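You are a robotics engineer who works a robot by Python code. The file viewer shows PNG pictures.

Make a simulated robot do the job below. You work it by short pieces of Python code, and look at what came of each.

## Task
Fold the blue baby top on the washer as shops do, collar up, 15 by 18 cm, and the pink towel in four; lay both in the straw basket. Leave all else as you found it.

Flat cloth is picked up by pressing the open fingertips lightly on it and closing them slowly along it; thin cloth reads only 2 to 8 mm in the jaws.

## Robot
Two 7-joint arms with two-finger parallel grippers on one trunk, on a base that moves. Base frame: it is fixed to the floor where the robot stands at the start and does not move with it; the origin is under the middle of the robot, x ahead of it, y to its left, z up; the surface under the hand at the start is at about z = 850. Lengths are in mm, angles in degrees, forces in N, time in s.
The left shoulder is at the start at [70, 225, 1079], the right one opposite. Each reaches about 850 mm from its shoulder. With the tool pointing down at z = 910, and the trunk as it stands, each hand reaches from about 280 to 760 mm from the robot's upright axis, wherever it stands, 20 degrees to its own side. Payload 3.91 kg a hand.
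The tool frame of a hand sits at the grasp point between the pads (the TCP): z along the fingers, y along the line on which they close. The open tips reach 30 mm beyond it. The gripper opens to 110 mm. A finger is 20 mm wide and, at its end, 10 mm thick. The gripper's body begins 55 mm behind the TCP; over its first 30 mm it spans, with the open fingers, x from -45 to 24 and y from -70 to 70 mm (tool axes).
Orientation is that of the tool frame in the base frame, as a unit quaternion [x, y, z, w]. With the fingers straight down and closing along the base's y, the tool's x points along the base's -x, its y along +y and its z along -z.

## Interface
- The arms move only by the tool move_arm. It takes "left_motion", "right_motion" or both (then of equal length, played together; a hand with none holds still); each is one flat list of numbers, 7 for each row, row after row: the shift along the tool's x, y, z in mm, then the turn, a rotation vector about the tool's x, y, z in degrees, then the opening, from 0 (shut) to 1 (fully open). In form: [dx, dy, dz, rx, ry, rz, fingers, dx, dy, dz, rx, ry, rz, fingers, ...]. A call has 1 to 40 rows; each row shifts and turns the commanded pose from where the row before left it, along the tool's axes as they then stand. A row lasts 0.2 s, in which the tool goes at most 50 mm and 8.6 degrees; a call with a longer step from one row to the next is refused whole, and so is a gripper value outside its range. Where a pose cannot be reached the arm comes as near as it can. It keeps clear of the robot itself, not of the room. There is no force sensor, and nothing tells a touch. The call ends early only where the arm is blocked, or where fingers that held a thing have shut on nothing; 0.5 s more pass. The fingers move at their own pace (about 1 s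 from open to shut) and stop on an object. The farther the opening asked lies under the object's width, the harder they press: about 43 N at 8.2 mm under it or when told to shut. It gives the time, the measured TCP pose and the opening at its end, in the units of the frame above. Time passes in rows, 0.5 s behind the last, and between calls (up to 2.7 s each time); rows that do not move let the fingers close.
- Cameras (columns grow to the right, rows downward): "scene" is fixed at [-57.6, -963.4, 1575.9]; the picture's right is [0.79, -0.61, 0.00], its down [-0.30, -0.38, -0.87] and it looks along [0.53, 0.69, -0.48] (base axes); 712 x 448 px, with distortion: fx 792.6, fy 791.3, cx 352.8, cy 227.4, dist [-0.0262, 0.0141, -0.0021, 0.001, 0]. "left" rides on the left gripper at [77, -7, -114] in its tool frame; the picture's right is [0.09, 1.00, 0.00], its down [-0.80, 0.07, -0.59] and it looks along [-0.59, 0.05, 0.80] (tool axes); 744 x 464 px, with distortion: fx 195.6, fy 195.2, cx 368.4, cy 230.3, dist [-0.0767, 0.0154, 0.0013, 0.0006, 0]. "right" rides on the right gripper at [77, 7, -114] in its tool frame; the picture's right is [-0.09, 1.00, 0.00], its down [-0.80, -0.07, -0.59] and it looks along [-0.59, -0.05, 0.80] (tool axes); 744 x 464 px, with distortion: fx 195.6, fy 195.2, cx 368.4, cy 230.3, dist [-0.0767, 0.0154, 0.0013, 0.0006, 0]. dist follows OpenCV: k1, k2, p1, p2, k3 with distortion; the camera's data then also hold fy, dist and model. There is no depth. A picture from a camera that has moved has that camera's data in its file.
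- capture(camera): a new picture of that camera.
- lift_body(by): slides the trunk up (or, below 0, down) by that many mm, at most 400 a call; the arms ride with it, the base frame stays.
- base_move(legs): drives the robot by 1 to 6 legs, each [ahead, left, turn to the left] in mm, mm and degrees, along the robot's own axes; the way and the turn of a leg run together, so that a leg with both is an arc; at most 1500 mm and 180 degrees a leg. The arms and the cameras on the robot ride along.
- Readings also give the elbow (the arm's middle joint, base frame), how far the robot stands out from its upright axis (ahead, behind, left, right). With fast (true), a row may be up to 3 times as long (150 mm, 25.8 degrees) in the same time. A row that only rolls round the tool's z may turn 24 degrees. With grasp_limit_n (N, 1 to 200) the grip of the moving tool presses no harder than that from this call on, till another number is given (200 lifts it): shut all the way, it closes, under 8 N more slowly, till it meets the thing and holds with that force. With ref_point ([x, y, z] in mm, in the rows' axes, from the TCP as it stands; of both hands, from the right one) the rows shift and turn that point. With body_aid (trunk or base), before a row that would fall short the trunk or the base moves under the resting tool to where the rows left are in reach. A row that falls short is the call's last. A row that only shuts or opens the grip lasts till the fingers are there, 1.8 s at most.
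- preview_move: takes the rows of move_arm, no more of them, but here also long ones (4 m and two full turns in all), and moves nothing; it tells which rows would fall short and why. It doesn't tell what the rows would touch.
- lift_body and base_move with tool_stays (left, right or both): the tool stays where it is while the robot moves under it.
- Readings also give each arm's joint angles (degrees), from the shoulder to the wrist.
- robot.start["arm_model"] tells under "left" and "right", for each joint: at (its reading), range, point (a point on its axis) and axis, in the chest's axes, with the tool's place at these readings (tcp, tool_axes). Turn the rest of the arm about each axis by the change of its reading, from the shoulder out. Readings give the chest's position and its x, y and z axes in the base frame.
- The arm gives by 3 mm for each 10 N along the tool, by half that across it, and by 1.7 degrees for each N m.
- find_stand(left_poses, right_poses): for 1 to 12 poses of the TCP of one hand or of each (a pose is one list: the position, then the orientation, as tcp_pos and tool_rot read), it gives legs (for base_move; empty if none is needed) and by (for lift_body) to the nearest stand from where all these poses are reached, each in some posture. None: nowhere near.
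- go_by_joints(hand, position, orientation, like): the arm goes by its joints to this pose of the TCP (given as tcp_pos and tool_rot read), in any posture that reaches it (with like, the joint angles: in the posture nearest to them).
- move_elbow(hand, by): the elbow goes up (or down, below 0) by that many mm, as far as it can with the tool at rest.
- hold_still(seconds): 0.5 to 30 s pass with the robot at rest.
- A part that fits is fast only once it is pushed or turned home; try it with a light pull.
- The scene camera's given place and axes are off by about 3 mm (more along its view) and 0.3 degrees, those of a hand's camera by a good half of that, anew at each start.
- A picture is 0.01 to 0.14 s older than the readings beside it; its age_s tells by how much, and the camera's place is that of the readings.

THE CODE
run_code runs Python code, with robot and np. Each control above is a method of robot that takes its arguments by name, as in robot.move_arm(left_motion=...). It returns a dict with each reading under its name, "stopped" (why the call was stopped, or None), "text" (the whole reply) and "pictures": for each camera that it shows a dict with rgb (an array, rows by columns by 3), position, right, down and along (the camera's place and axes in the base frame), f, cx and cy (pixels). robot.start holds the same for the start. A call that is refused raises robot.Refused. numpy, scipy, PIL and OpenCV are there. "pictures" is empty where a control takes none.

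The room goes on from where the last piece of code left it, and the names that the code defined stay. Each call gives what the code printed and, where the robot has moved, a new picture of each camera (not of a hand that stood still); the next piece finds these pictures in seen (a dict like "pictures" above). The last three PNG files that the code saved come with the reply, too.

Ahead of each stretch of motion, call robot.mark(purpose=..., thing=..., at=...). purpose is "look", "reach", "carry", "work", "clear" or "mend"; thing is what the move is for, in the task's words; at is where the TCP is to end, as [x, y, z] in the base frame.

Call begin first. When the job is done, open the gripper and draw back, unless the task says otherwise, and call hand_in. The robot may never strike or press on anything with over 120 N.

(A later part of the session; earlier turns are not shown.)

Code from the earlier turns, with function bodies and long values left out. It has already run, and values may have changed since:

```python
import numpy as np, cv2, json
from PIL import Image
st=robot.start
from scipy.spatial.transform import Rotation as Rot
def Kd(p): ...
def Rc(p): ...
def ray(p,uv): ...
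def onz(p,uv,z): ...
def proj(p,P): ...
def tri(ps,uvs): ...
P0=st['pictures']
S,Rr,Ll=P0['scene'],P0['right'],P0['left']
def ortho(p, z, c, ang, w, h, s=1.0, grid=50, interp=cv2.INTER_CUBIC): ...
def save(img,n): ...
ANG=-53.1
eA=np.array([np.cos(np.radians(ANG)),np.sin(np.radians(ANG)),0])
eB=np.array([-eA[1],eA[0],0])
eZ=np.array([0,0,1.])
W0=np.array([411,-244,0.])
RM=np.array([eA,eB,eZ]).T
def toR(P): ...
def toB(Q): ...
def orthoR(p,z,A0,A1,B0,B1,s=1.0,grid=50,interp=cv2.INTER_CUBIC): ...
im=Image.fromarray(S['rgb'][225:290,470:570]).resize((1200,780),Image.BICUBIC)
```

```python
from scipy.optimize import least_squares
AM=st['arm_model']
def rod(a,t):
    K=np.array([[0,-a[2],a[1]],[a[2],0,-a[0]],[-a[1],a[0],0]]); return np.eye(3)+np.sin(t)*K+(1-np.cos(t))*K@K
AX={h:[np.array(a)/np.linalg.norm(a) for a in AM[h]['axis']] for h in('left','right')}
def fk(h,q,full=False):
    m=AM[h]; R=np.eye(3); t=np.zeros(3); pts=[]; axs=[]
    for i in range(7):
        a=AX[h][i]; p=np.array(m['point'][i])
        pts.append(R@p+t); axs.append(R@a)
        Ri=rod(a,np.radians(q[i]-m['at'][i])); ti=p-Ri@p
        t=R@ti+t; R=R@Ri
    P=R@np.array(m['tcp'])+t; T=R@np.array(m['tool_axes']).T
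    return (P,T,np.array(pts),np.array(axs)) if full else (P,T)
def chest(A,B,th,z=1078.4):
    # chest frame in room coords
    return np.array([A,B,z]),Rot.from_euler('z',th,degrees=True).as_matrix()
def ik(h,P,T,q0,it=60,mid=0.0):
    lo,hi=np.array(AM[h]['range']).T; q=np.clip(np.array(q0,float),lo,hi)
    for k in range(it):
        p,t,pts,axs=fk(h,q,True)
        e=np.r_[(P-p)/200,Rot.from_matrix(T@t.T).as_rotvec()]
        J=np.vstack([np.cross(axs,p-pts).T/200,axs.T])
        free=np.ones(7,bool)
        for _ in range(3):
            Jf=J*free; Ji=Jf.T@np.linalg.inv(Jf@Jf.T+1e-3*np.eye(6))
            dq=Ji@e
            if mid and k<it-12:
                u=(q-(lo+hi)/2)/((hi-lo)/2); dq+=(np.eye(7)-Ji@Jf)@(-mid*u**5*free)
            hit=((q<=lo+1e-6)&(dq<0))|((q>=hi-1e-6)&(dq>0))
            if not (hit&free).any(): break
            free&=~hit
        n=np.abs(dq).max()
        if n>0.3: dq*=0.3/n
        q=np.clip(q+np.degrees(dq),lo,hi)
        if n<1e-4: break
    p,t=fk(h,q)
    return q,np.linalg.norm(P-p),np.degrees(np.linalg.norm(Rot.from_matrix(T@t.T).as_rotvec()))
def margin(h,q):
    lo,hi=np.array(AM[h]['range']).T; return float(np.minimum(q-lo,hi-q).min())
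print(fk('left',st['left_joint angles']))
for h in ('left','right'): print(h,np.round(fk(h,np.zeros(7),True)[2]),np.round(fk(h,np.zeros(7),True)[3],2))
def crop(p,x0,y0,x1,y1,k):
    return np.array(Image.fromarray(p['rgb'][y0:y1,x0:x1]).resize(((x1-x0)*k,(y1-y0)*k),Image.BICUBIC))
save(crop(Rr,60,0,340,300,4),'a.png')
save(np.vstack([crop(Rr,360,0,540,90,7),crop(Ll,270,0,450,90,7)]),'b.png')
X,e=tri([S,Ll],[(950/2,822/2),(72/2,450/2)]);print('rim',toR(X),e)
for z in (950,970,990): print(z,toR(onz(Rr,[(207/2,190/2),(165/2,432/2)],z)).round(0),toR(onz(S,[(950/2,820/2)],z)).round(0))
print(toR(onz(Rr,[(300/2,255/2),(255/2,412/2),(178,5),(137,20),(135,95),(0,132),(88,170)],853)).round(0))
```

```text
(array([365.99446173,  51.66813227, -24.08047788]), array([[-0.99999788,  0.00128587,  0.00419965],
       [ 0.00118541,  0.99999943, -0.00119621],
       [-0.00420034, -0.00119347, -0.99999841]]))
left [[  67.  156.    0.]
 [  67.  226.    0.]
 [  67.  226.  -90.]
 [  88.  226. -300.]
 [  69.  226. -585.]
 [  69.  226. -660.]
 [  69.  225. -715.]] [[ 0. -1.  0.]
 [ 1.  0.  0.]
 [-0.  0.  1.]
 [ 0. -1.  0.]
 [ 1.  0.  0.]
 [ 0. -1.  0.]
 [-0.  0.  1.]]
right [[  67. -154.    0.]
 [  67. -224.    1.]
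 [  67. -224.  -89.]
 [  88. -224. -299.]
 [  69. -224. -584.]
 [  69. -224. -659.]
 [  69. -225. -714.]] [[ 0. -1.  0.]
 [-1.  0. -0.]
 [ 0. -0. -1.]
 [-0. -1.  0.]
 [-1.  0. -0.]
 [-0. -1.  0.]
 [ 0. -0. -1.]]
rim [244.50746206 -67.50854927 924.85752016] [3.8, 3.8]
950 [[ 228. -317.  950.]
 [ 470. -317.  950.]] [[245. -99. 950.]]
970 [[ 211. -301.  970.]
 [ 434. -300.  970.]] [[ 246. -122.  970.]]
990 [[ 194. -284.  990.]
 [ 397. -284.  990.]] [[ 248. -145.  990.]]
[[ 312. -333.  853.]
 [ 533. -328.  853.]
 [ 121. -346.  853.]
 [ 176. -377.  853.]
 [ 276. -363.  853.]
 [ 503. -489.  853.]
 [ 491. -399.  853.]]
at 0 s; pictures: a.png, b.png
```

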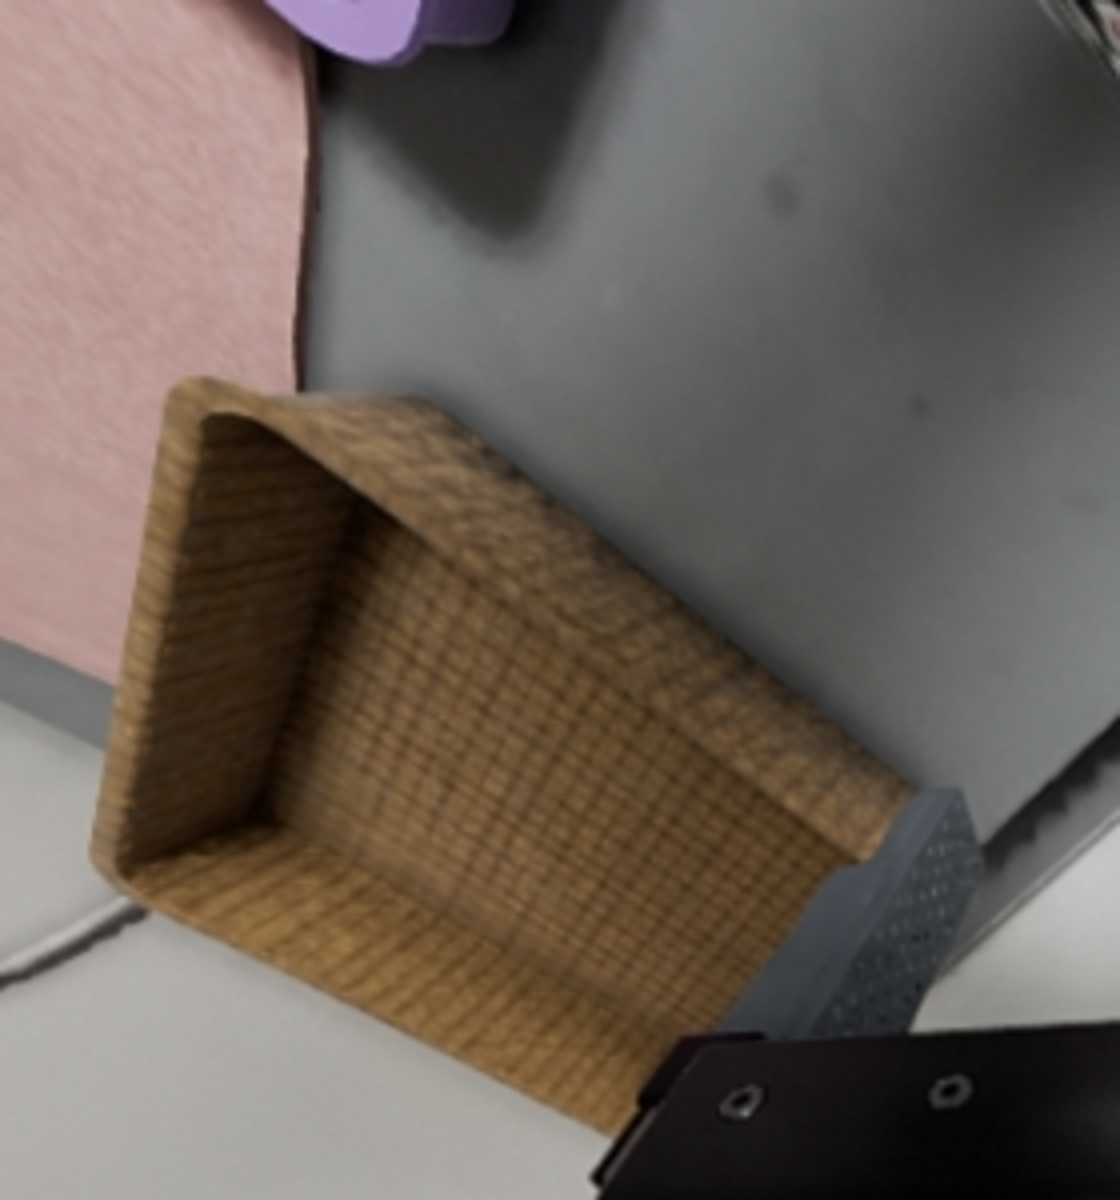

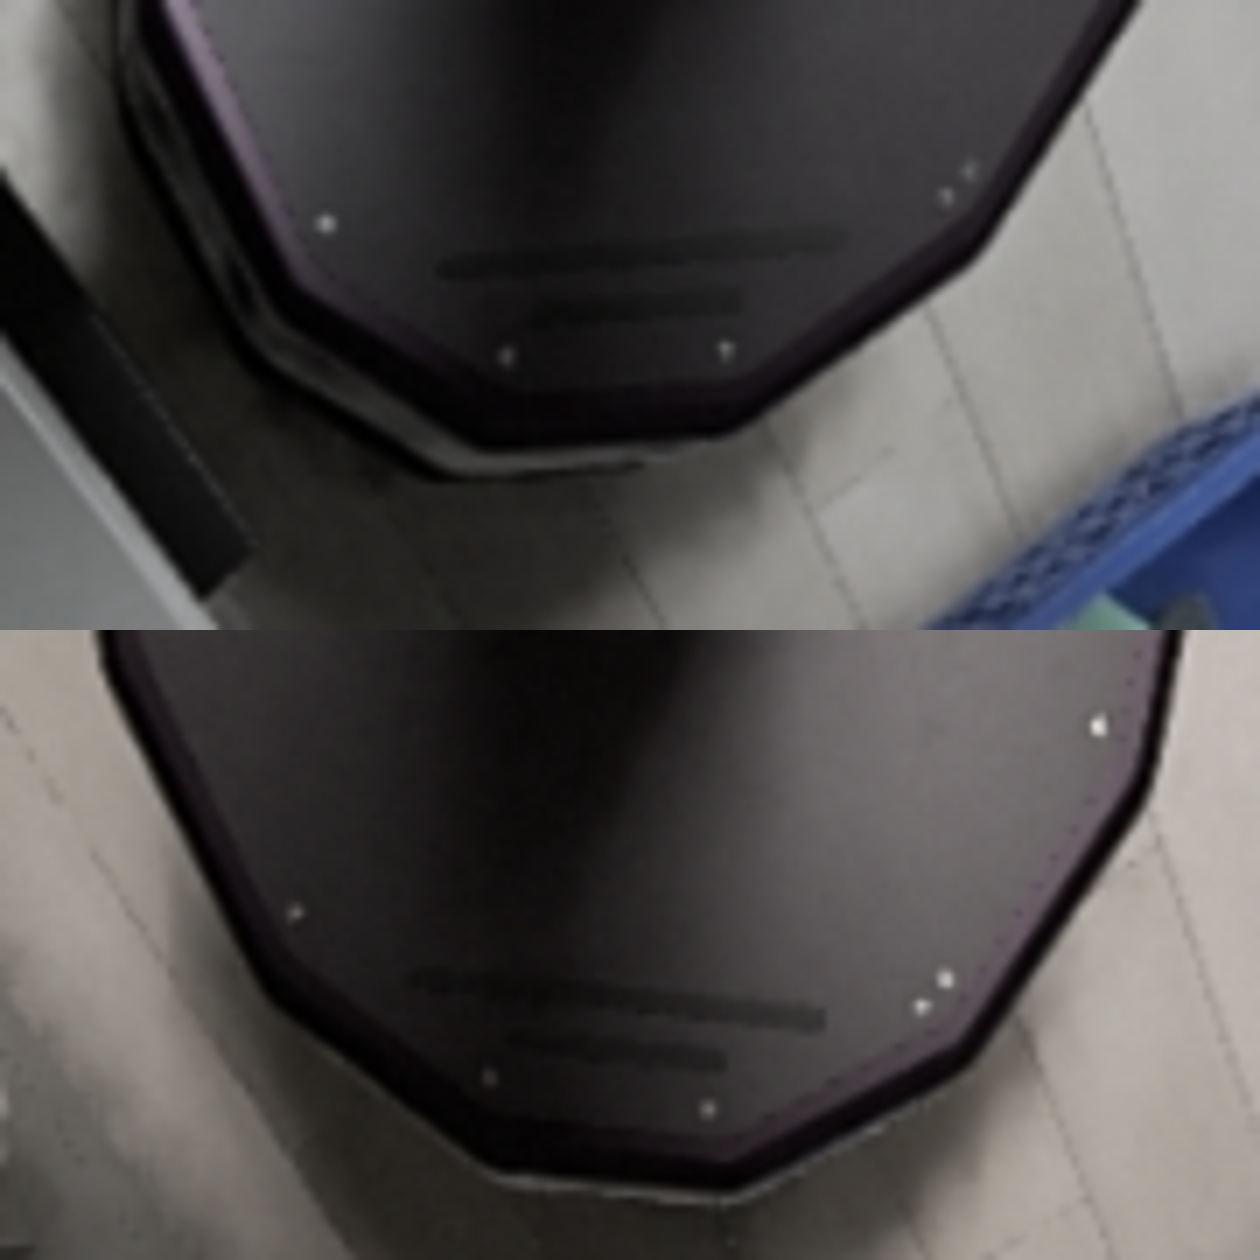

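```python
def c2(x0,y0,k,u,v): return (x0+(u+0.5)/k-0.5,y0+(v+0.5)/k-0.5)
for a,b in [((505,357),(490,1077-630)),((727,350),(708,1108-630)),((326,222),(295,912-630)),((735,433),(738,1190-630)),((975,265),(970,1062-630)),((480,450),(497,1172-630))]:
    X,e=tri([Rr,Ll],[c2(360,0,7,*a),c2(270,0,7,*b)]); print(X.round(0),round(np.hypot(X[0]-2.4,X[1])),e)
def frontview(p,A,B0,B1,z0,z1,s=0.7,grid=100):
    W,H=int((B1-B0)*s),int((z1-z0)*s)
    Bm,Zm=np.meshgrid(B1-np.arange(W)/s,z1-np.arange(H)/s)
    P=toB(np.stack([np.full_like(Bm,A),Bm,Zm],2).reshape(-1,3)); uv=np.nan_to_num(proj(p,P),nan=-100)
    img=cv2.remap(np.ascontiguousarray(p['rgb']),uv[:,0].reshape(H,W).astype('f4'),uv[:,1].reshape(H,W).astype('f4'),cv2.INTER_CUBIC)
    for g in np.arange(np.ceil(B0/grid)*grid,B1,grid): x=int((B1-g)*s); cv2.line(img,(x,0),(x,H),(150,150,0),1); cv2.putText(img,'B%d'%g,(x+2,12),0,0.4,(255,0,0),1)
    for g in np.arange(np.ceil(z0/grid)*grid,z1,grid): y=int((z1-g)*s); cv2.line(img,(0,y),(W,y),(150,150,0),1); cv2.putText(img,'z%d'%g,(2,y-2),0,0.4,(255,0,0),1)
    return img
save(np.vstack([frontview(Ll,-15,-650,650,-100,900,0.6),frontview(Ll,-60,-650,650,-100,900,0.6)]),'a.png')
save(np.vstack([crop(Ll,90,0,390,150,4),crop(Rr,260,0,560,200,4)]),'b.png')
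```

```text
[212. -70. 266.] 221 [1.3, 1.3]
[217.  44. 276.] 220 [1.2, 1.2]
[ 153. -166.  273.] 224 [1.6, 1.6]
[251.  64. 251.] 257 [0.9, 0.9]
[184. 180. 253.] 256 [1.0, 1.0]
[251. -70. 226.] 258 [2.9, 2.9]
at 0 s; pictures: a.png, b.png
```

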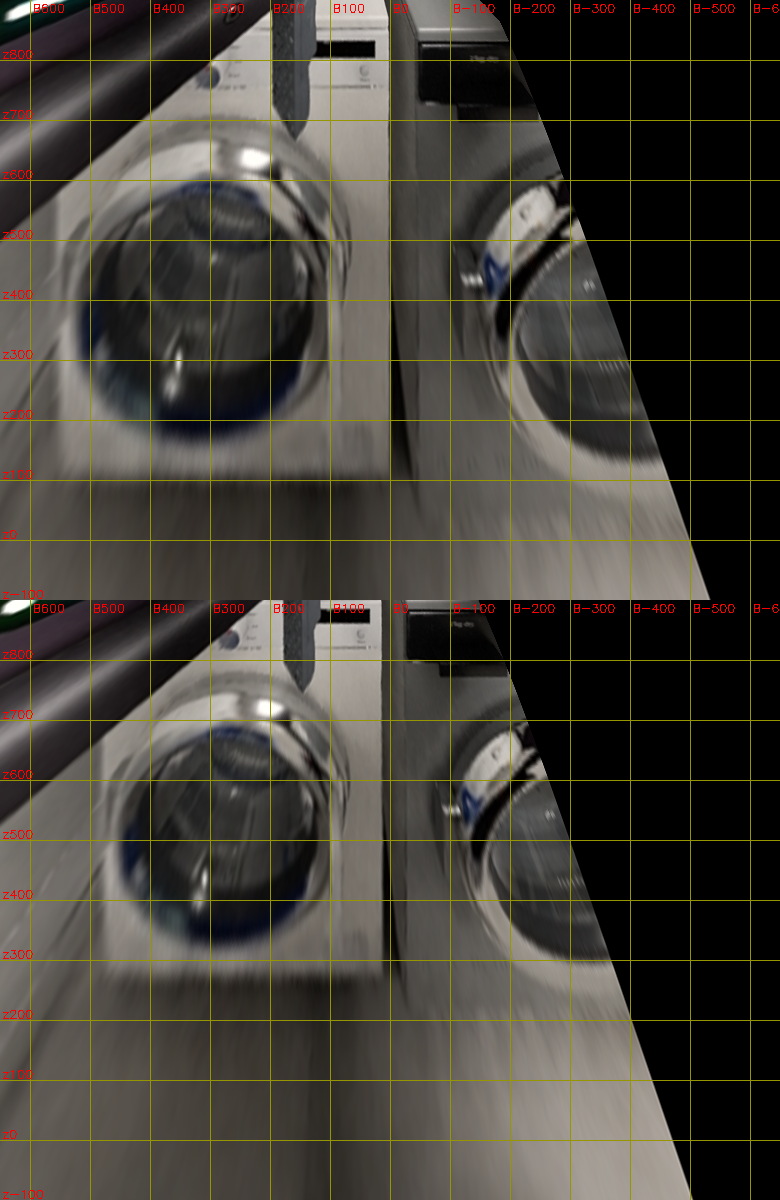

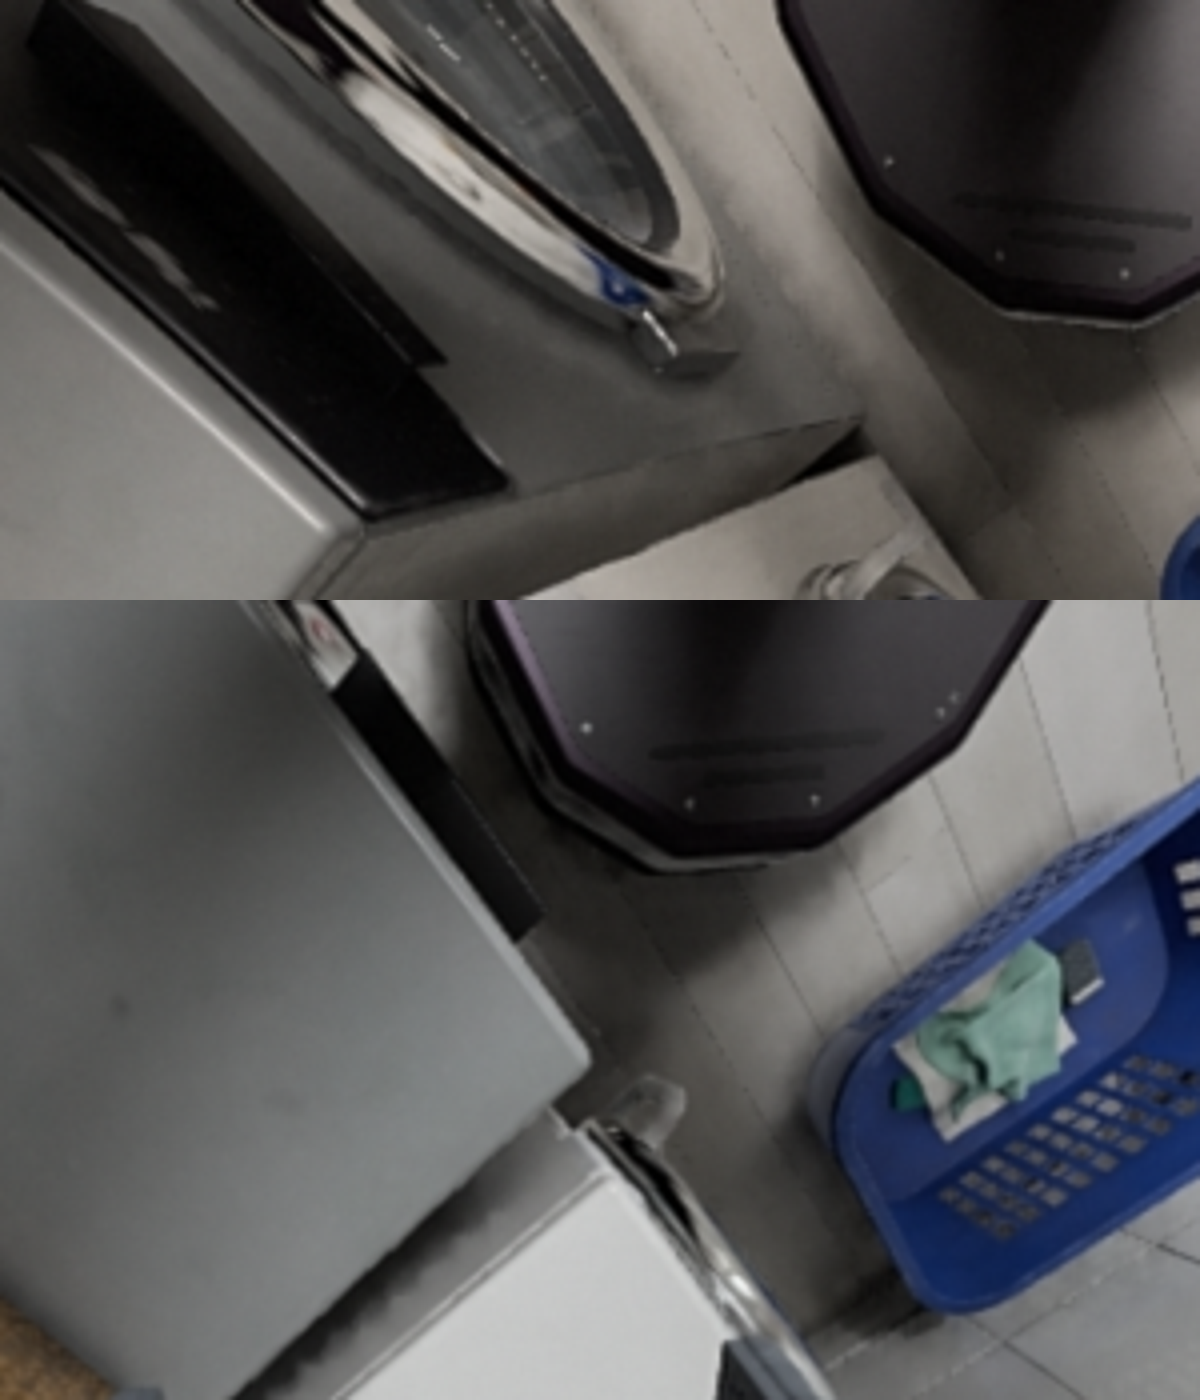

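```python
def Tool(psi,lean=0,leandir=0):
    # room-frame tool axes: camera (tool x) toward room angle psi, fingers down; body leans by lean toward room angle leandir
    a=np.radians(psi); x=np.array([np.cos(a),np.sin(a),0]); z=np.array([0,0,-1.]); T=np.c_[x,np.cross(z,x),z]
    b=np.radians(leandir); ax=np.array([-np.sin(b),np.cos(b),0])
    return rod(ax,np.radians(lean))@T
def tcp(tip,T): return np.array(tip,float)-30*T[:,2]
def track(h,stand,keys,q0,n=6,verbose=False):
    c,Rz=chest(*stand); q=np.array(q0,float); out=[]
    prev=None
    for tip,T in keys:
        seq=[(np.array(tip,float),T)]
        if prev is not None:
            rv=Rot.from_matrix(T@prev[1].T).as_rotvec()
            seq=[(prev[0]+(np.array(tip)-prev[0])*f,Rot.from_rotvec(rv*f).as_matrix()@prev[1]) for f in np.linspace(0,1,n+1)[1:]]
        for tp,TT in seq:
            q,ep,er=ik(h,Rz.T@(tcp(tp,TT)-c),Rz.T@TT,q,it=30,mid=0.15)
        el=Rz@fk(h,q,True)[2][3]+c
        out.append((q.round(0),round(ep,1),round(er,1),round(margin(h,q)),el.round(0)))
        prev=(np.array(tip,float),T)
    return out
def postures(h,stand,tip,T,N=40,seed=0):
    c,Rz=chest(*stand); rng=np.random.default_rng(seed); lo,hi=np.array(AM[h]['range']).T; res=[]
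    for i in range(N):
        q,ep,er=ik(h,Rz.T@(tcp(tip,T)-c),Rz.T@T,rng.uniform(lo,hi),it=90,mid=0.3)
        if ep<1 and er<0.5 and not any(np.abs(q-r).max()<25 for r in res): res.append(q)
    return sorted(res,key=lambda q:-margin(h,q))
stand=(-315,-55,10)
for h,tip in (('left',(80,335,855)),('right',(165,130,855))):
    for psi in (95.6,275.6,185.6):
        print(h,psi)
        c,Rz=chest(*stand)
        for q in postures(h,stand,tip,Tool(psi),20)[:4]: print('   ',q.round(0),round(margin(h,q)),(Rz@fk(h,q,True)[2][3]+c).round(0))
```

```text
left 95.6
    [-34. 135.  26. 109. -61.  29.  46.] 12 [-188.  405. 1250.]
    [ 126.   58. -124.  105.  -83.   17.   39.] 1 [-186.  445. 1173.]
    [137. -23. 138. 110.  52.  32.  96.] 0 [ -72.  111. 1276.]
left 275.6
    [ -33.  137.   24.  109.  -59.   30. -133.] 10 [-188.  398. 1259.]
    [ 128.   57. -126.  105.  -82.   18. -141.] 2 [-186.  444. 1177.]
    [137. -23. 138. 110.  52.  32. -84.] 0 [ -72.  111. 1276.]
left 185.6
    [-36. 134.  29. 108. -64.  28. 135.] 13 [-189.  410. 1243.]
    [ 125.   58. -123.  105.  -84.   17.  128.] 0 [-185.  446. 1171.]
right 95.6
    [ 118.  -14. -120.   65.  -67.   40.  -96.] 9 [  29. -132. 1204.]
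right 275.6
    [ 117.  -14. -119.   64.  -69.   39.   83.] 9 [  31. -133. 1201.]
right 185.6
    [ 131.  -19. -139.   74.  -33.   52. -162.] 4 [ -12. -117. 1250.]
    [ 110.  -12. -108.   59.  -81.   28.  165.] 3 [  45. -135. 1172.]
at 0 s; pictures: none, as the robot has not moved
```

```python
import time
def shirtpt(o,ang,u,v,z=855):
    a=np.radians(ang); vv=np.array([np.cos(a),np.sin(a)]); uu=np.array([np.sin(a),-np.cos(a)])
    p=np.array(o)+u*uu+v*vv; return np.array([p[0],p[1],z])
o0=(286,125);a0=95.6; o1=(130,50); a1=93
def keys(h,psi_off):
    v=232 if h=='left' else 18; r=183 if h=='left' else 122; w=r-75
    K=[(shirtpt(o0,a0,-r,v),Tool(a0+psi_off)),(shirtpt(o1,a1,-r+5,v,885),Tool(a1+psi_off)),(shirtpt(o1,a1,-75,v,855+w),Tool(a1+psi_off,10,a1-90)),(shirtpt(o1,a1,-75+w,v,865),Tool(a1+psi_off,25,a1-90)),
       (shirtpt(o1,a1,r,v),Tool(a1+psi_off)),(shirtpt(o1,a1,75,v,855+w),Tool(a1+psi_off,10,a1+90)),(shirtpt(o1,a1,75-w,v,865),Tool(a1+psi_off,25,a1+90))]
    return K
t0=time.time()
for z in (1078,1180,1280):
  for th in (12,22,32):
    stand=(-315,-55,th,z); line=f'z{z} th{th}'
    for h,po in (('left',0),('right',180)):
        K=keys(h,po)
        for q in postures(h,stand,*K[0],N=10)[:3]:
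            o=track(h,stand,K,q,n=3)
            print(line,h,q.round(0),'margins',[x[3] for x in o],'err',max(x[1] for x in o),max(x[2] for x in o),'elbow z',[int(x[4][2]) for x in o])
print(time.time()-t0)
```

```text
z1078 th12 left [-37. 137.  29. 106. -62.  29.  45.] margins [10, 3, 0, 0, 0, 0, 13] err 42.3 15.1 elbow z [1249, 1263, 1297, 1189, 1175, 1254, 1225]
z1078 th22 left [-52. 147.  48.  95. -68.  29.  40.] margins [0, 11, 0, 0, 0, 0, 11] err 82.9 25.7 elbow z [1226, 1270, 1259, 1179, 1176, 1184, 1236]
z1180 th12 left [-52. 138.  28. 105. -52.  19.  47.] margins [9, 5, 3, 0, 0, 1, 16] err 59.8 16.9 elbow z [1308, 1325, 1363, 1274, 1273, 1330, 1300]
z1180 th12 left [122. -23. 140. 105.  48.  20.  97.] margins [0, 0, 0, 0, 0, 0, 0] err 13.0 4.9 elbow z [1317, 1393, 1391, 1240, 1192, 1365, 1348]
z1180 th12 right [  34.  -17.  -37.   75.   21. -114.  -63.] margins [1, 0, 0, 0, 5, 0, 10] err 65.7 18.0 elbow z [956, 882, 885, 903, 974, 942, 918]
z1180 th22 left [-65. 147.  47.  94. -60.  19.  41.] margins [0, 10, 0, 0, 0, 0, 7] err 109.3 26.1 elbow z [1276, 1330, 1298, 1275, 1274, 1280, 1300]
z1280 th12 left [   8.    1.   11.  100.   -2. -108. -106.] margins [7, 4, 0, 0, 24, 4, 10] err 70.4 11.7 elbow z [986, 993, 980, 1037, 1116, 1017, 988]
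z1280 th12 left [104. -23. 137.  96.  48.   9. 102.] margins [0, 0, 0, 0, 0, 0, 0] err 130.3 36.0 elbow z [1335, 1400, 1434, 1264, 1208, 1248, 1185]
z1280 th12 left [-66. 144.  24.  98. -37.  13.  50.] margins [0, 12, 3, 0, 0, 0, 2] err 108.6 19.8 elbow z [1364, 1383, 1414, 1370, 1370, 1386, 1360]
z1280 th12 right [ 28. -18. -33.  67.  11. -99. -57.] margins [5, 2, 0, 0, 8, 13, 24] err 14.8 5.1 elbow z [1038, 986, 992, 1021, 1060, 1023, 1008]
z1280 th22 left [  15.   -2.    2.   91.   -8. -106. -100.] margins [9, 2, 0, 1, 0, 6, 16] err 54.5 12.8 elbow z [996, 983, 983, 1089, 1203, 1046, 981]
z1280 th22 right [  23.   -9.  -29.   78.   16. -103.  -59.] margins [12, 1, 0, 0, 15, 10, 22] err 24.6 7.3 elbow z [1016, 982, 983, 1000, 1030, 1006, 1007]
z1280 th32 left [  22.   -6.   -7.   80.  -14. -104.  -94.] margins [11, 1, 0, 5, 2, 5, 19] err 60.9 11.5 elbow z [1012, 979, 992, 1144, 1153, 1082, 984]
z1280 th32 right [  16.   -3.  -20.   89.   11. -106.  -55.] margins [9, 1, 0, 0, 11, 8, 21] err 30.8 8.6 elbow z [999, 983, 983, 991, 1009, 994, 1009]
3.5183980464935303
at 0 s; pictures: none, as the robot has not moved
```

```python
def rodN(a,t):
    K=np.array([[0,-a[2],a[1]],[a[2],0,-a[0]],[-a[1],a[0],0]]); return np.eye(3)[None]+np.sin(t)[:,None,None]*K+(1-np.cos(t))[:,None,None]*(K@K)
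def sample(h,d,N=1500000,seed=0):
    _,T0,p0,a0_=fk(h,np.zeros(7),True); P0_=fk(h,np.zeros(7))[0]
    rng=np.random.default_rng(seed); lo,hi=np.array(AM[h]['range']).T
    q=rng.uniform(lo[:4],hi[:4],(N,4)); R=np.tile(np.eye(3),(N,1,1)); t=np.zeros((N,3))
    def step(R,t,i,ang):
        Ri=rodN(a0_[i],np.radians(ang)); ti=p0[i]-Ri@p0[i]
        return R@Ri, np.einsum('nij,nj->ni',R,ti)+t
    for i in range(4):
        if i==3: el=R@p0[3]+t
        R,t=step(R,t,i,q[:,i])
    dl=np.einsum('nji,j->ni',R,d)
    s5=np.sign(a0_[4][0])
    out=[]
    # tool dir local = Rx(s5*q5) * (sin q6,0,-cos q6)
    for br in (0,1):
        q6=np.arcsin(np.clip(dl[:,0],-1,1)); 
        if br: q6=np.where(q6>0,np.pi-q6,-np.pi-q6)
        c=np.cos(q6); q5=np.arctan2(dl[:,1]/c,-dl[:,2]/c)*s5
        q5=np.degrees(q5);q6=np.degrees(q6); ok=(np.abs(q5)<84)&(np.abs(q6)<115)
        R2,t2=step(R[ok],t[ok],4,q5[ok]);R2,t2=step(R2,t2,5,q6[ok])
        Q=np.c_[q[ok],q5[ok],q6[ok]]
        out.append(np.c_[R2@P0_+t2,Q,np.minimum(Q-lo[:6],hi[:6]-Q).min(1),el[ok]])
    return np.vstack(out)
def reachimg(Sx,dz,fam):
    m=(np.abs(Sx[:,2]-dz)<25)&fam(Sx)
    g=np.full((45,65),-1.); X=Sx[m]; i=((900-X[:,0])//20).astype(int); j=((900-X[:,1])//20).astype(int); ok=(i>=0)&(i<45)&(j>=0)&(j<65)
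    np.maximum.at(g,(i[ok],j[ok]),X[ok,9])
    im=cv2.applyColorMap(np.clip(g*8,0,255).astype('u1'),cv2.COLORMAP_JET)[...,::-1].copy(); im[g<0]=0
    im=cv2.resize(im,None,fx=5,fy=5,interpolation=cv2.INTER_NEAREST)
    for x in range(0,901,100): cv2.line(im,(0,(900-x)//4),(325,(900-x)//4),(110,110,110),1); cv2.putText(im,str(x),(0,(900-x)//4),0,0.3,(255,255,255))
    for y in range(-400,901,100): cv2.line(im,((900-y)//4,0),((900-y)//4,225),(255,255,255) if y==0 else (110,110,110),1)
    cv2.putText(im,f'dz{dz}',(250,14),0,0.45,(255,255,255))
    return im
SM={l:sample('left',np.array([np.sin(np.radians(l)),0,-np.cos(np.radians(l))])) for l in (0,25)}
fams=[lambda X:(X[:,4]>85)&(X[:,3]<60),lambda X:(X[:,8]>-40)&~((X[:,4]>85)&(X[:,3]<60)),lambda X:(X[:,8]<=-40)&~((X[:,4]>85)&(X[:,3]<60))]
for l,n in ((0,'a.png'),(25,'b.png')):
    save(np.vstack([np.hstack([reachimg(SM[l],dz,f) for f in fams]) for dz in (-100,-200,-300,-400,-500)]),n)
```

```text
at 0 s; pictures: a.png, b.png
```

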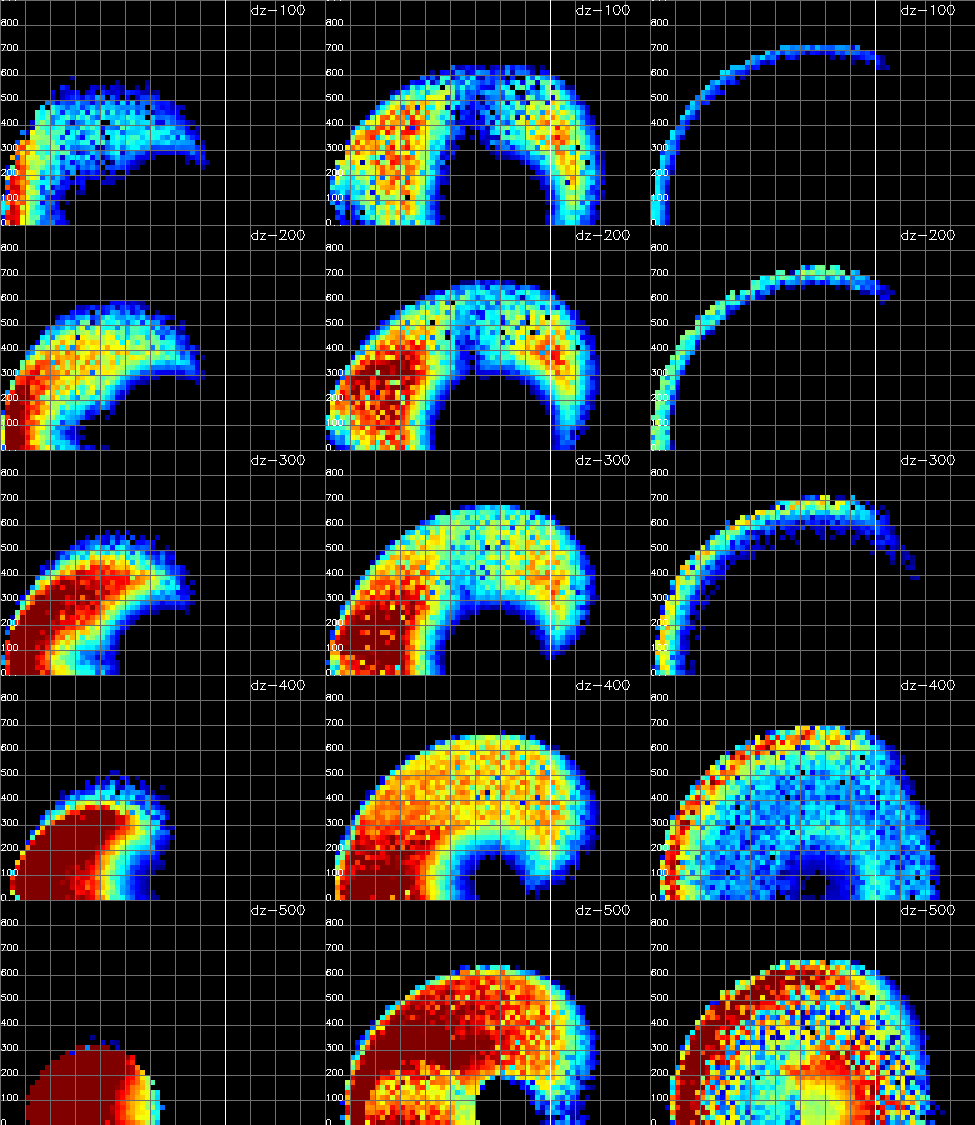

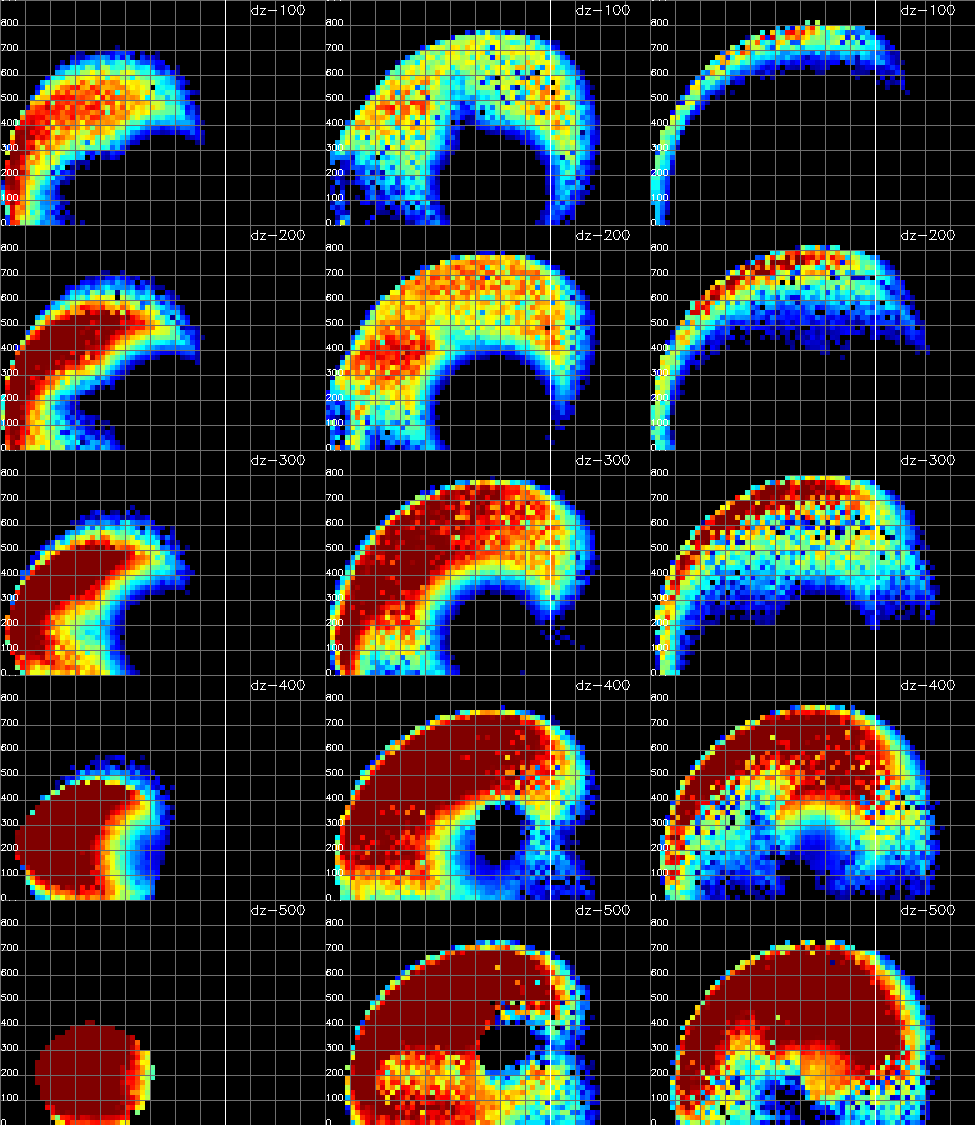

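```python
QN={'left':np.array([20,5,0,80,0,-95,0.]),'right':np.array([20,5,0,80,0,-95,0.])}
def seedq(h,stand,tip,T):
    c,Rz=chest(*stand); best=None
    for q7 in (-120,0,120):
        q0=QN[h].copy(); q0[6]=q7
        q,ep,er=ik(h,Rz.T@(tcp(tip,T)-c),Rz.T@T,q0,it=80,mid=0.3)
        sc=ep+3*er+0.001*abs(q[6])
        if best is None or sc<best[0]: best=(sc,q)
    return best[1]
o1=(135,45);a1=94
def keys(h,psi_off):
    v=232 if h=='left' else 18; r=183 if h=='left' else 122; w=r-75
    K=[(shirtpt(o0,a0,-r,v),Tool(a0+psi_off)),(shirtpt(o1,a1,-r+5,v,885),Tool(a1+psi_off)),(shirtpt(o1,a1,-75,v,855+w),Tool(a1+psi_off)),(shirtpt(o1,a1,-75+w,v,865),Tool(a1+psi_off,10,a1-90)),
       (shirtpt(o1,a1,r,v),Tool(a1+psi_off)),(shirtpt(o1,a1,75,v,855+w),Tool(a1+psi_off,10,a1+90)),(shirtpt(o1,a1,75-w,v,865),Tool(a1+psi_off,25,a1+90))]
    return K
for z in (1280,1330,1380):
  for th in (10,20,30):
    stand=(-315,-55,th,z); line=f'z{z} th{th}'
    for h,po in (('left',0),('right',180)):
        K=keys(h,po); q=seedq(h,stand,*K[0])
        o=track(h,stand,K,q,n=3)
        print(line,h,q.round(0),'marg',[x[3] for x in o],'err',[round(x[1]) for x in o],'elbow z',[int(x[4][2]) for x in o])
```

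```text
z1280 th10 left [   6.    0.   15.  101.   -5. -108. -105.] marg [7, 4, 0, 1, 24, 4, 11] err [0, 0, 38, 0, 0, 0, 0] elbow z [984, 997, 980, 1012, 1101, 1013, 989]
z1280 th10 right [ 28. -20. -30.  64.  -5. -98. -45.] marg [3, 2, 0, 2, 6, 14, 25] err [0, 0, 0, 0, 0, 0, 0] elbow z [1043, 985, 993, 1011, 1070, 1026, 1007]
z1280 th20 left [  13.   -1.    3.   93.   -6. -106. -101.] marg [9, 2, 0, 4, 1, 5, 17] err [0, 0, 33, 0, 11, 0, 0] elbow z [993, 985, 983, 1034, 1198, 1040, 981]
z1280 th20 right [  23.  -11.  -28.   76.    8. -102.  -54.] marg [12, 1, 0, 0, 15, 11, 23] err [0, 0, 1, 0, 0, 0, 0] elbow z [1019, 982, 983, 995, 1036, 1009, 1005]
z1280 th30 left [  21.   -5.   -6.   83.  -11. -104.  -97.] marg [11, 1, 0, 9, 0, 7, 19] err [0, 0, 28, 0, 52, 0, 0] elbow z [1008, 980, 990, 1065, 1206, 1062, 982]
z1280 th30 right [  18.   -4.  -22.   87.   12. -105.  -56.] marg [10, 1, 0, 0, 12, 9, 22] err [0, 0, 3, 5, 0, 0, 0] elbow z [1002, 983, 980, 984, 1014, 997, 1008]
z1330 th10 left [   6.   -2.   19.   95.  -20. -100.  -94.] marg [15, 13, 0, 8, 23, 11, 21] err [0, 0, 11, 0, 0, 0, 0] elbow z [1033, 1051, 1030, 1059, 1167, 1056, 1034]
z1330 th10 right [ 35. -18. -27.  49. -43. -87. -11.] marg [5, 10, 8, 9, 6, 14, 30] err [0, 0, 0, 0, 0, 0, 0] elbow z [1111, 1034, 1038, 1057, 1122, 1069, 1055]
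z1330 th20 left [ 13.  -2.   8.  86. -25. -99. -87.] marg [16, 11, 0, 12, 14, 14, 24] err [0, 0, 8, 0, 30, 0, 0] elbow z [1042, 1038, 1034, 1081, 1186, 1071, 1030]
z1330 th20 right [ 23. -11. -21.  69. -20. -94. -31.] marg [12, 10, 7, 7, 14, 19, 31] err [0, 0, 0, 0, 0, 0, 0] elbow z [1068, 1030, 1032, 1043, 1085, 1053, 1050]
z1330 th30 left [ 21.  -5.  -1.  74. -35. -97. -77.] marg [18, 10, 0, 11, 4, 11, 25] err [0, 0, 2, 0, 70, 0, 0] elbow z [1059, 1031, 1043, 1116, 1191, 1095, 1031]
z1330 th30 right [ 15.  -5. -16.  81.  -6. -97. -43.] marg [18, 10, 7, 6, 20, 16, 30] err [0, 0, 0, 0, 0, 0, 0] elbow z [1048, 1033, 1031, 1034, 1061, 1042, 1053]
z1380 th10 left [  7.   1.  21.  85. -41. -92. -75.] marg [23, 12, 5, 16, 0, 8, 39] err [0, 0, 0, 0, 12, 0, 0] elbow z [1085, 1101, 1079, 1109, 1257, 1273, 1259]
z1380 th10 right [ 40. -17. -35.  36. -43. -74.  -6.] marg [6, 16, 16, 8, 7, 17, 32] err [0, 0, 0, 0, 0, 0, 0] elbow z [1175, 1084, 1087, 1107, 1196, 1127, 1122]
z1380 th20 left [ 15.   2.   7.  74. -45. -90. -67.] marg [25, 17, 6, 19, 0, 19, 45] err [0, 0, 0, 0, 46, 0, 0] elbow z [1096, 1089, 1082, 1134, 1263, 1128, 1100]
z1380 th20 right [ 31.  -8. -25.  53. -48. -81.  -3.] marg [15, 17, 15, 13, 16, 22, 38] err [0, 0, 0, 0, 0, 0, 0] elbow z [1137, 1081, 1081, 1093, 1139, 1101, 1106]
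z1380 th30 left [ 26.   1.  -7.  60. -52. -84. -57.] marg [25, 17, 7, 11, 0, 9, 43] err [0, 0, 0, 0, 87, 0, 0] elbow z [1120, 1082, 1090, 1181, 1268, 1197, 1124]
z1380 th30 right [ 19.  -4. -13.  70. -36. -88. -16.] marg [20, 18, 15, 14, 21, 24, 37] err [0, 0, 0, 0, 0, 0, 0] elbow z [1104, 1083, 1080, 1084, 1111, 1088, 1102]
at 0 s; pictures: none, as the robot has not moved
```

```python
LAST={}
def upd(r):
    global LAST
    LAST={**LAST,**{k:v for k,v in r.items() if k!='pictures'}}
    return r
upd(st)
def basepose():
    x,y,hd=LAST['robot x, y, heading']; p=toR([x,y,0]); return p[0],p[1],hd-ANG
def leg_to(A,B,th,frac=1.0):
    a,b,t=basepose(); d=Rot.from_euler('z',-t,degrees=True).apply([A-a,B-b,0])*frac; dt=th-t
    if abs(dt)>0.5:
        hh=np.radians(dt)/2; d=Rot.from_euler('z',-hh).apply(d)*hh/np.sin(hh)
    return [float(d[0]),float(d[1]),float(dt)]
def pose(h):
    T=RM.T@Rot.from_quat(LAST[h+'_tool_rot']).as_matrix(); return toR(LAST[h+'_tcp_pos'])+30*T[:,2],T
def show():
    print('t',LAST['time_s'],'stopped',LAST['stopped'],'base',np.round(basepose(),1),'chest z',LAST['chest position'][2])
    for h in('left','right'):
        tip,T=pose(h); print(' ',h,'tip',tip.round(1),'psi',round(np.degrees(np.arctan2(T[1,0],T[0,0]))%360,1),'z',T[:,2].round(2),'w',LAST[h+'_width'],'q',LAST[h+'_joint angles'],'elbow',toR(LAST[h+'_elbow']).round(0))
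robot.mark(purpose='reach',thing='blue baby top',at=toB([165,130,885]).tolist())
r=upd(robot.lift_body(by=265)); show()
L=leg_to(-312,-52,12,0.6); print(L)
r=upd(robot.base_move(legs=[L])); show(); print(r['text'])
```

```text
t 3.7 stopped None base [-440.7 -180.1   53.2] chest z 1343.7
  left tip [-257.7  145.1 1286.7] psi 233.1 z [-0. -0. -1.] w 110.2 q [164.9, 16.0, -127.0, 114.5, -47.7, 60.2, -172.2] elbow [-581.  120. 1623.]
  right tip [  59.5  -52.1 1325.7] psi 233.0 z [-0.01 -0.   -1.  ] w 110.2 q [-4.7, 144.9, 23.2, 104.9, -83.4, 55.9, 122.9] elbow [ -64. -330. 1592.]
[108.77972648796967, 23.6388148627606, -41.2]
t 6.2 stopped None base [-364.7 -104.3   11.7] chest z 1343.6
  left tip [ -10.9   19.4 1287.1] psi 191.8 z [-0.  0. -1.] w 110.2 q [164.9, 16.0, -127.0, 114.5, -47.8, 60.2, -172.2] elbow [-269.  212. 1623.]
  right tip [  96.9 -337.9 1326.8] psi 191.8 z [-0.  0. -1.] w 110.2 q [-4.6, 144.9, 23.2, 104.9, -83.5, 55.9, 122.9] elbow [-178. -465. 1592.]
time_s: 6.2
left_tcp_pos: [420.0, -223.7, 1317.1]
left_tool_rot: [0.353, 0.936, 0.001, 0.0]
left_width: 110.2
left_joint angles: [164.9, 16.0, -127.0, 114.5, -47.8, 60.2, -172.2]
left_elbow: [419.0, 99.0, 1623.0]
right_tcp_pos: [199.0, -524.4, 1356.8]
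right_tool_rot: [0.353, 0.936, 0.001, -0.001]
right_width: 110.2
right_joint angles: [-4.6, 144.9, 23.2, 104.9, -83.5, 55.9, 122.9]
right_elbow: [-68.0, -381.0, 1592.0]
trunk travel left (down, up): [-839.0, 101.0]
robot x, y, heading: [108.6, -15.0, -41.4]
stands out: [460.0, 260.0, 360.0, 470.0]
chest position: [109.9, -18.7, 1343.6]
chest axes: [[0.7515, -0.6598, -0.0023], [0.6598, 0.7515, 0.0005], [0.0014, -0.0019, 1.0]]
at 6 s; pictures: scene, right, left
```

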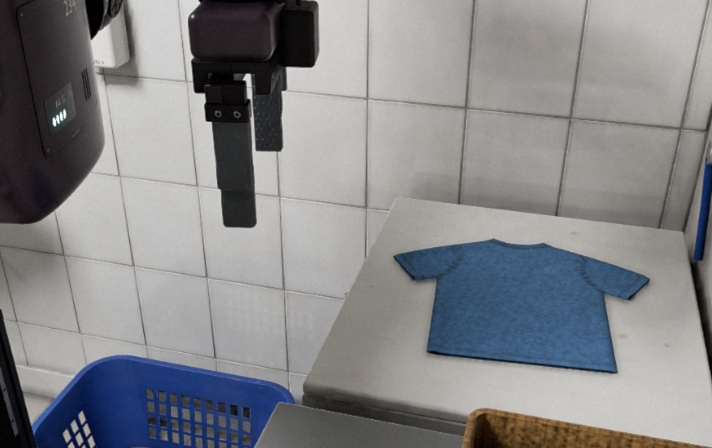

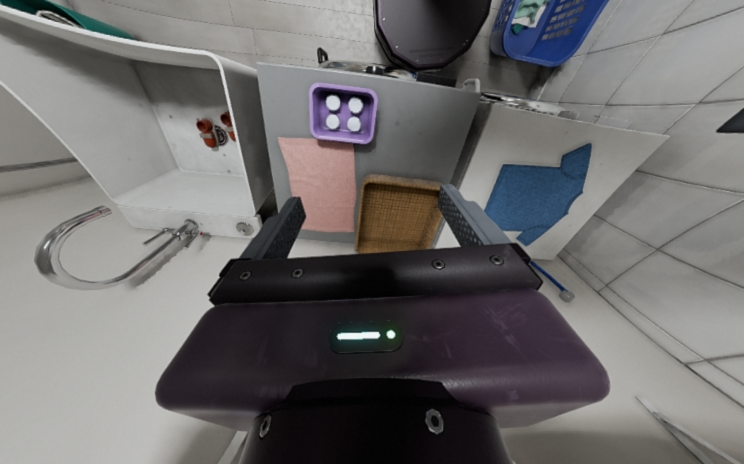

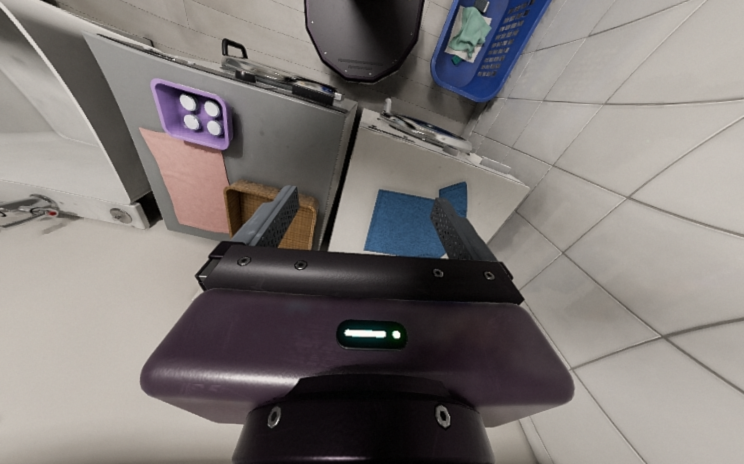

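```python
P1=dict(seen); R1,L1=P1['right'],P1['left']
save(np.vstack([orthoR(R1,853,-150,650,-750,650,0.9),orthoR(L1,853,-150,650,-750,650,0.9)]),'a.png')
save(crop(R1,250,30,490,270,5),'b.png'); save(crop(L1,110,30,350,270,5),'c.png')
```

```text
at 6 s; pictures: a.png, b.png, c.png
```

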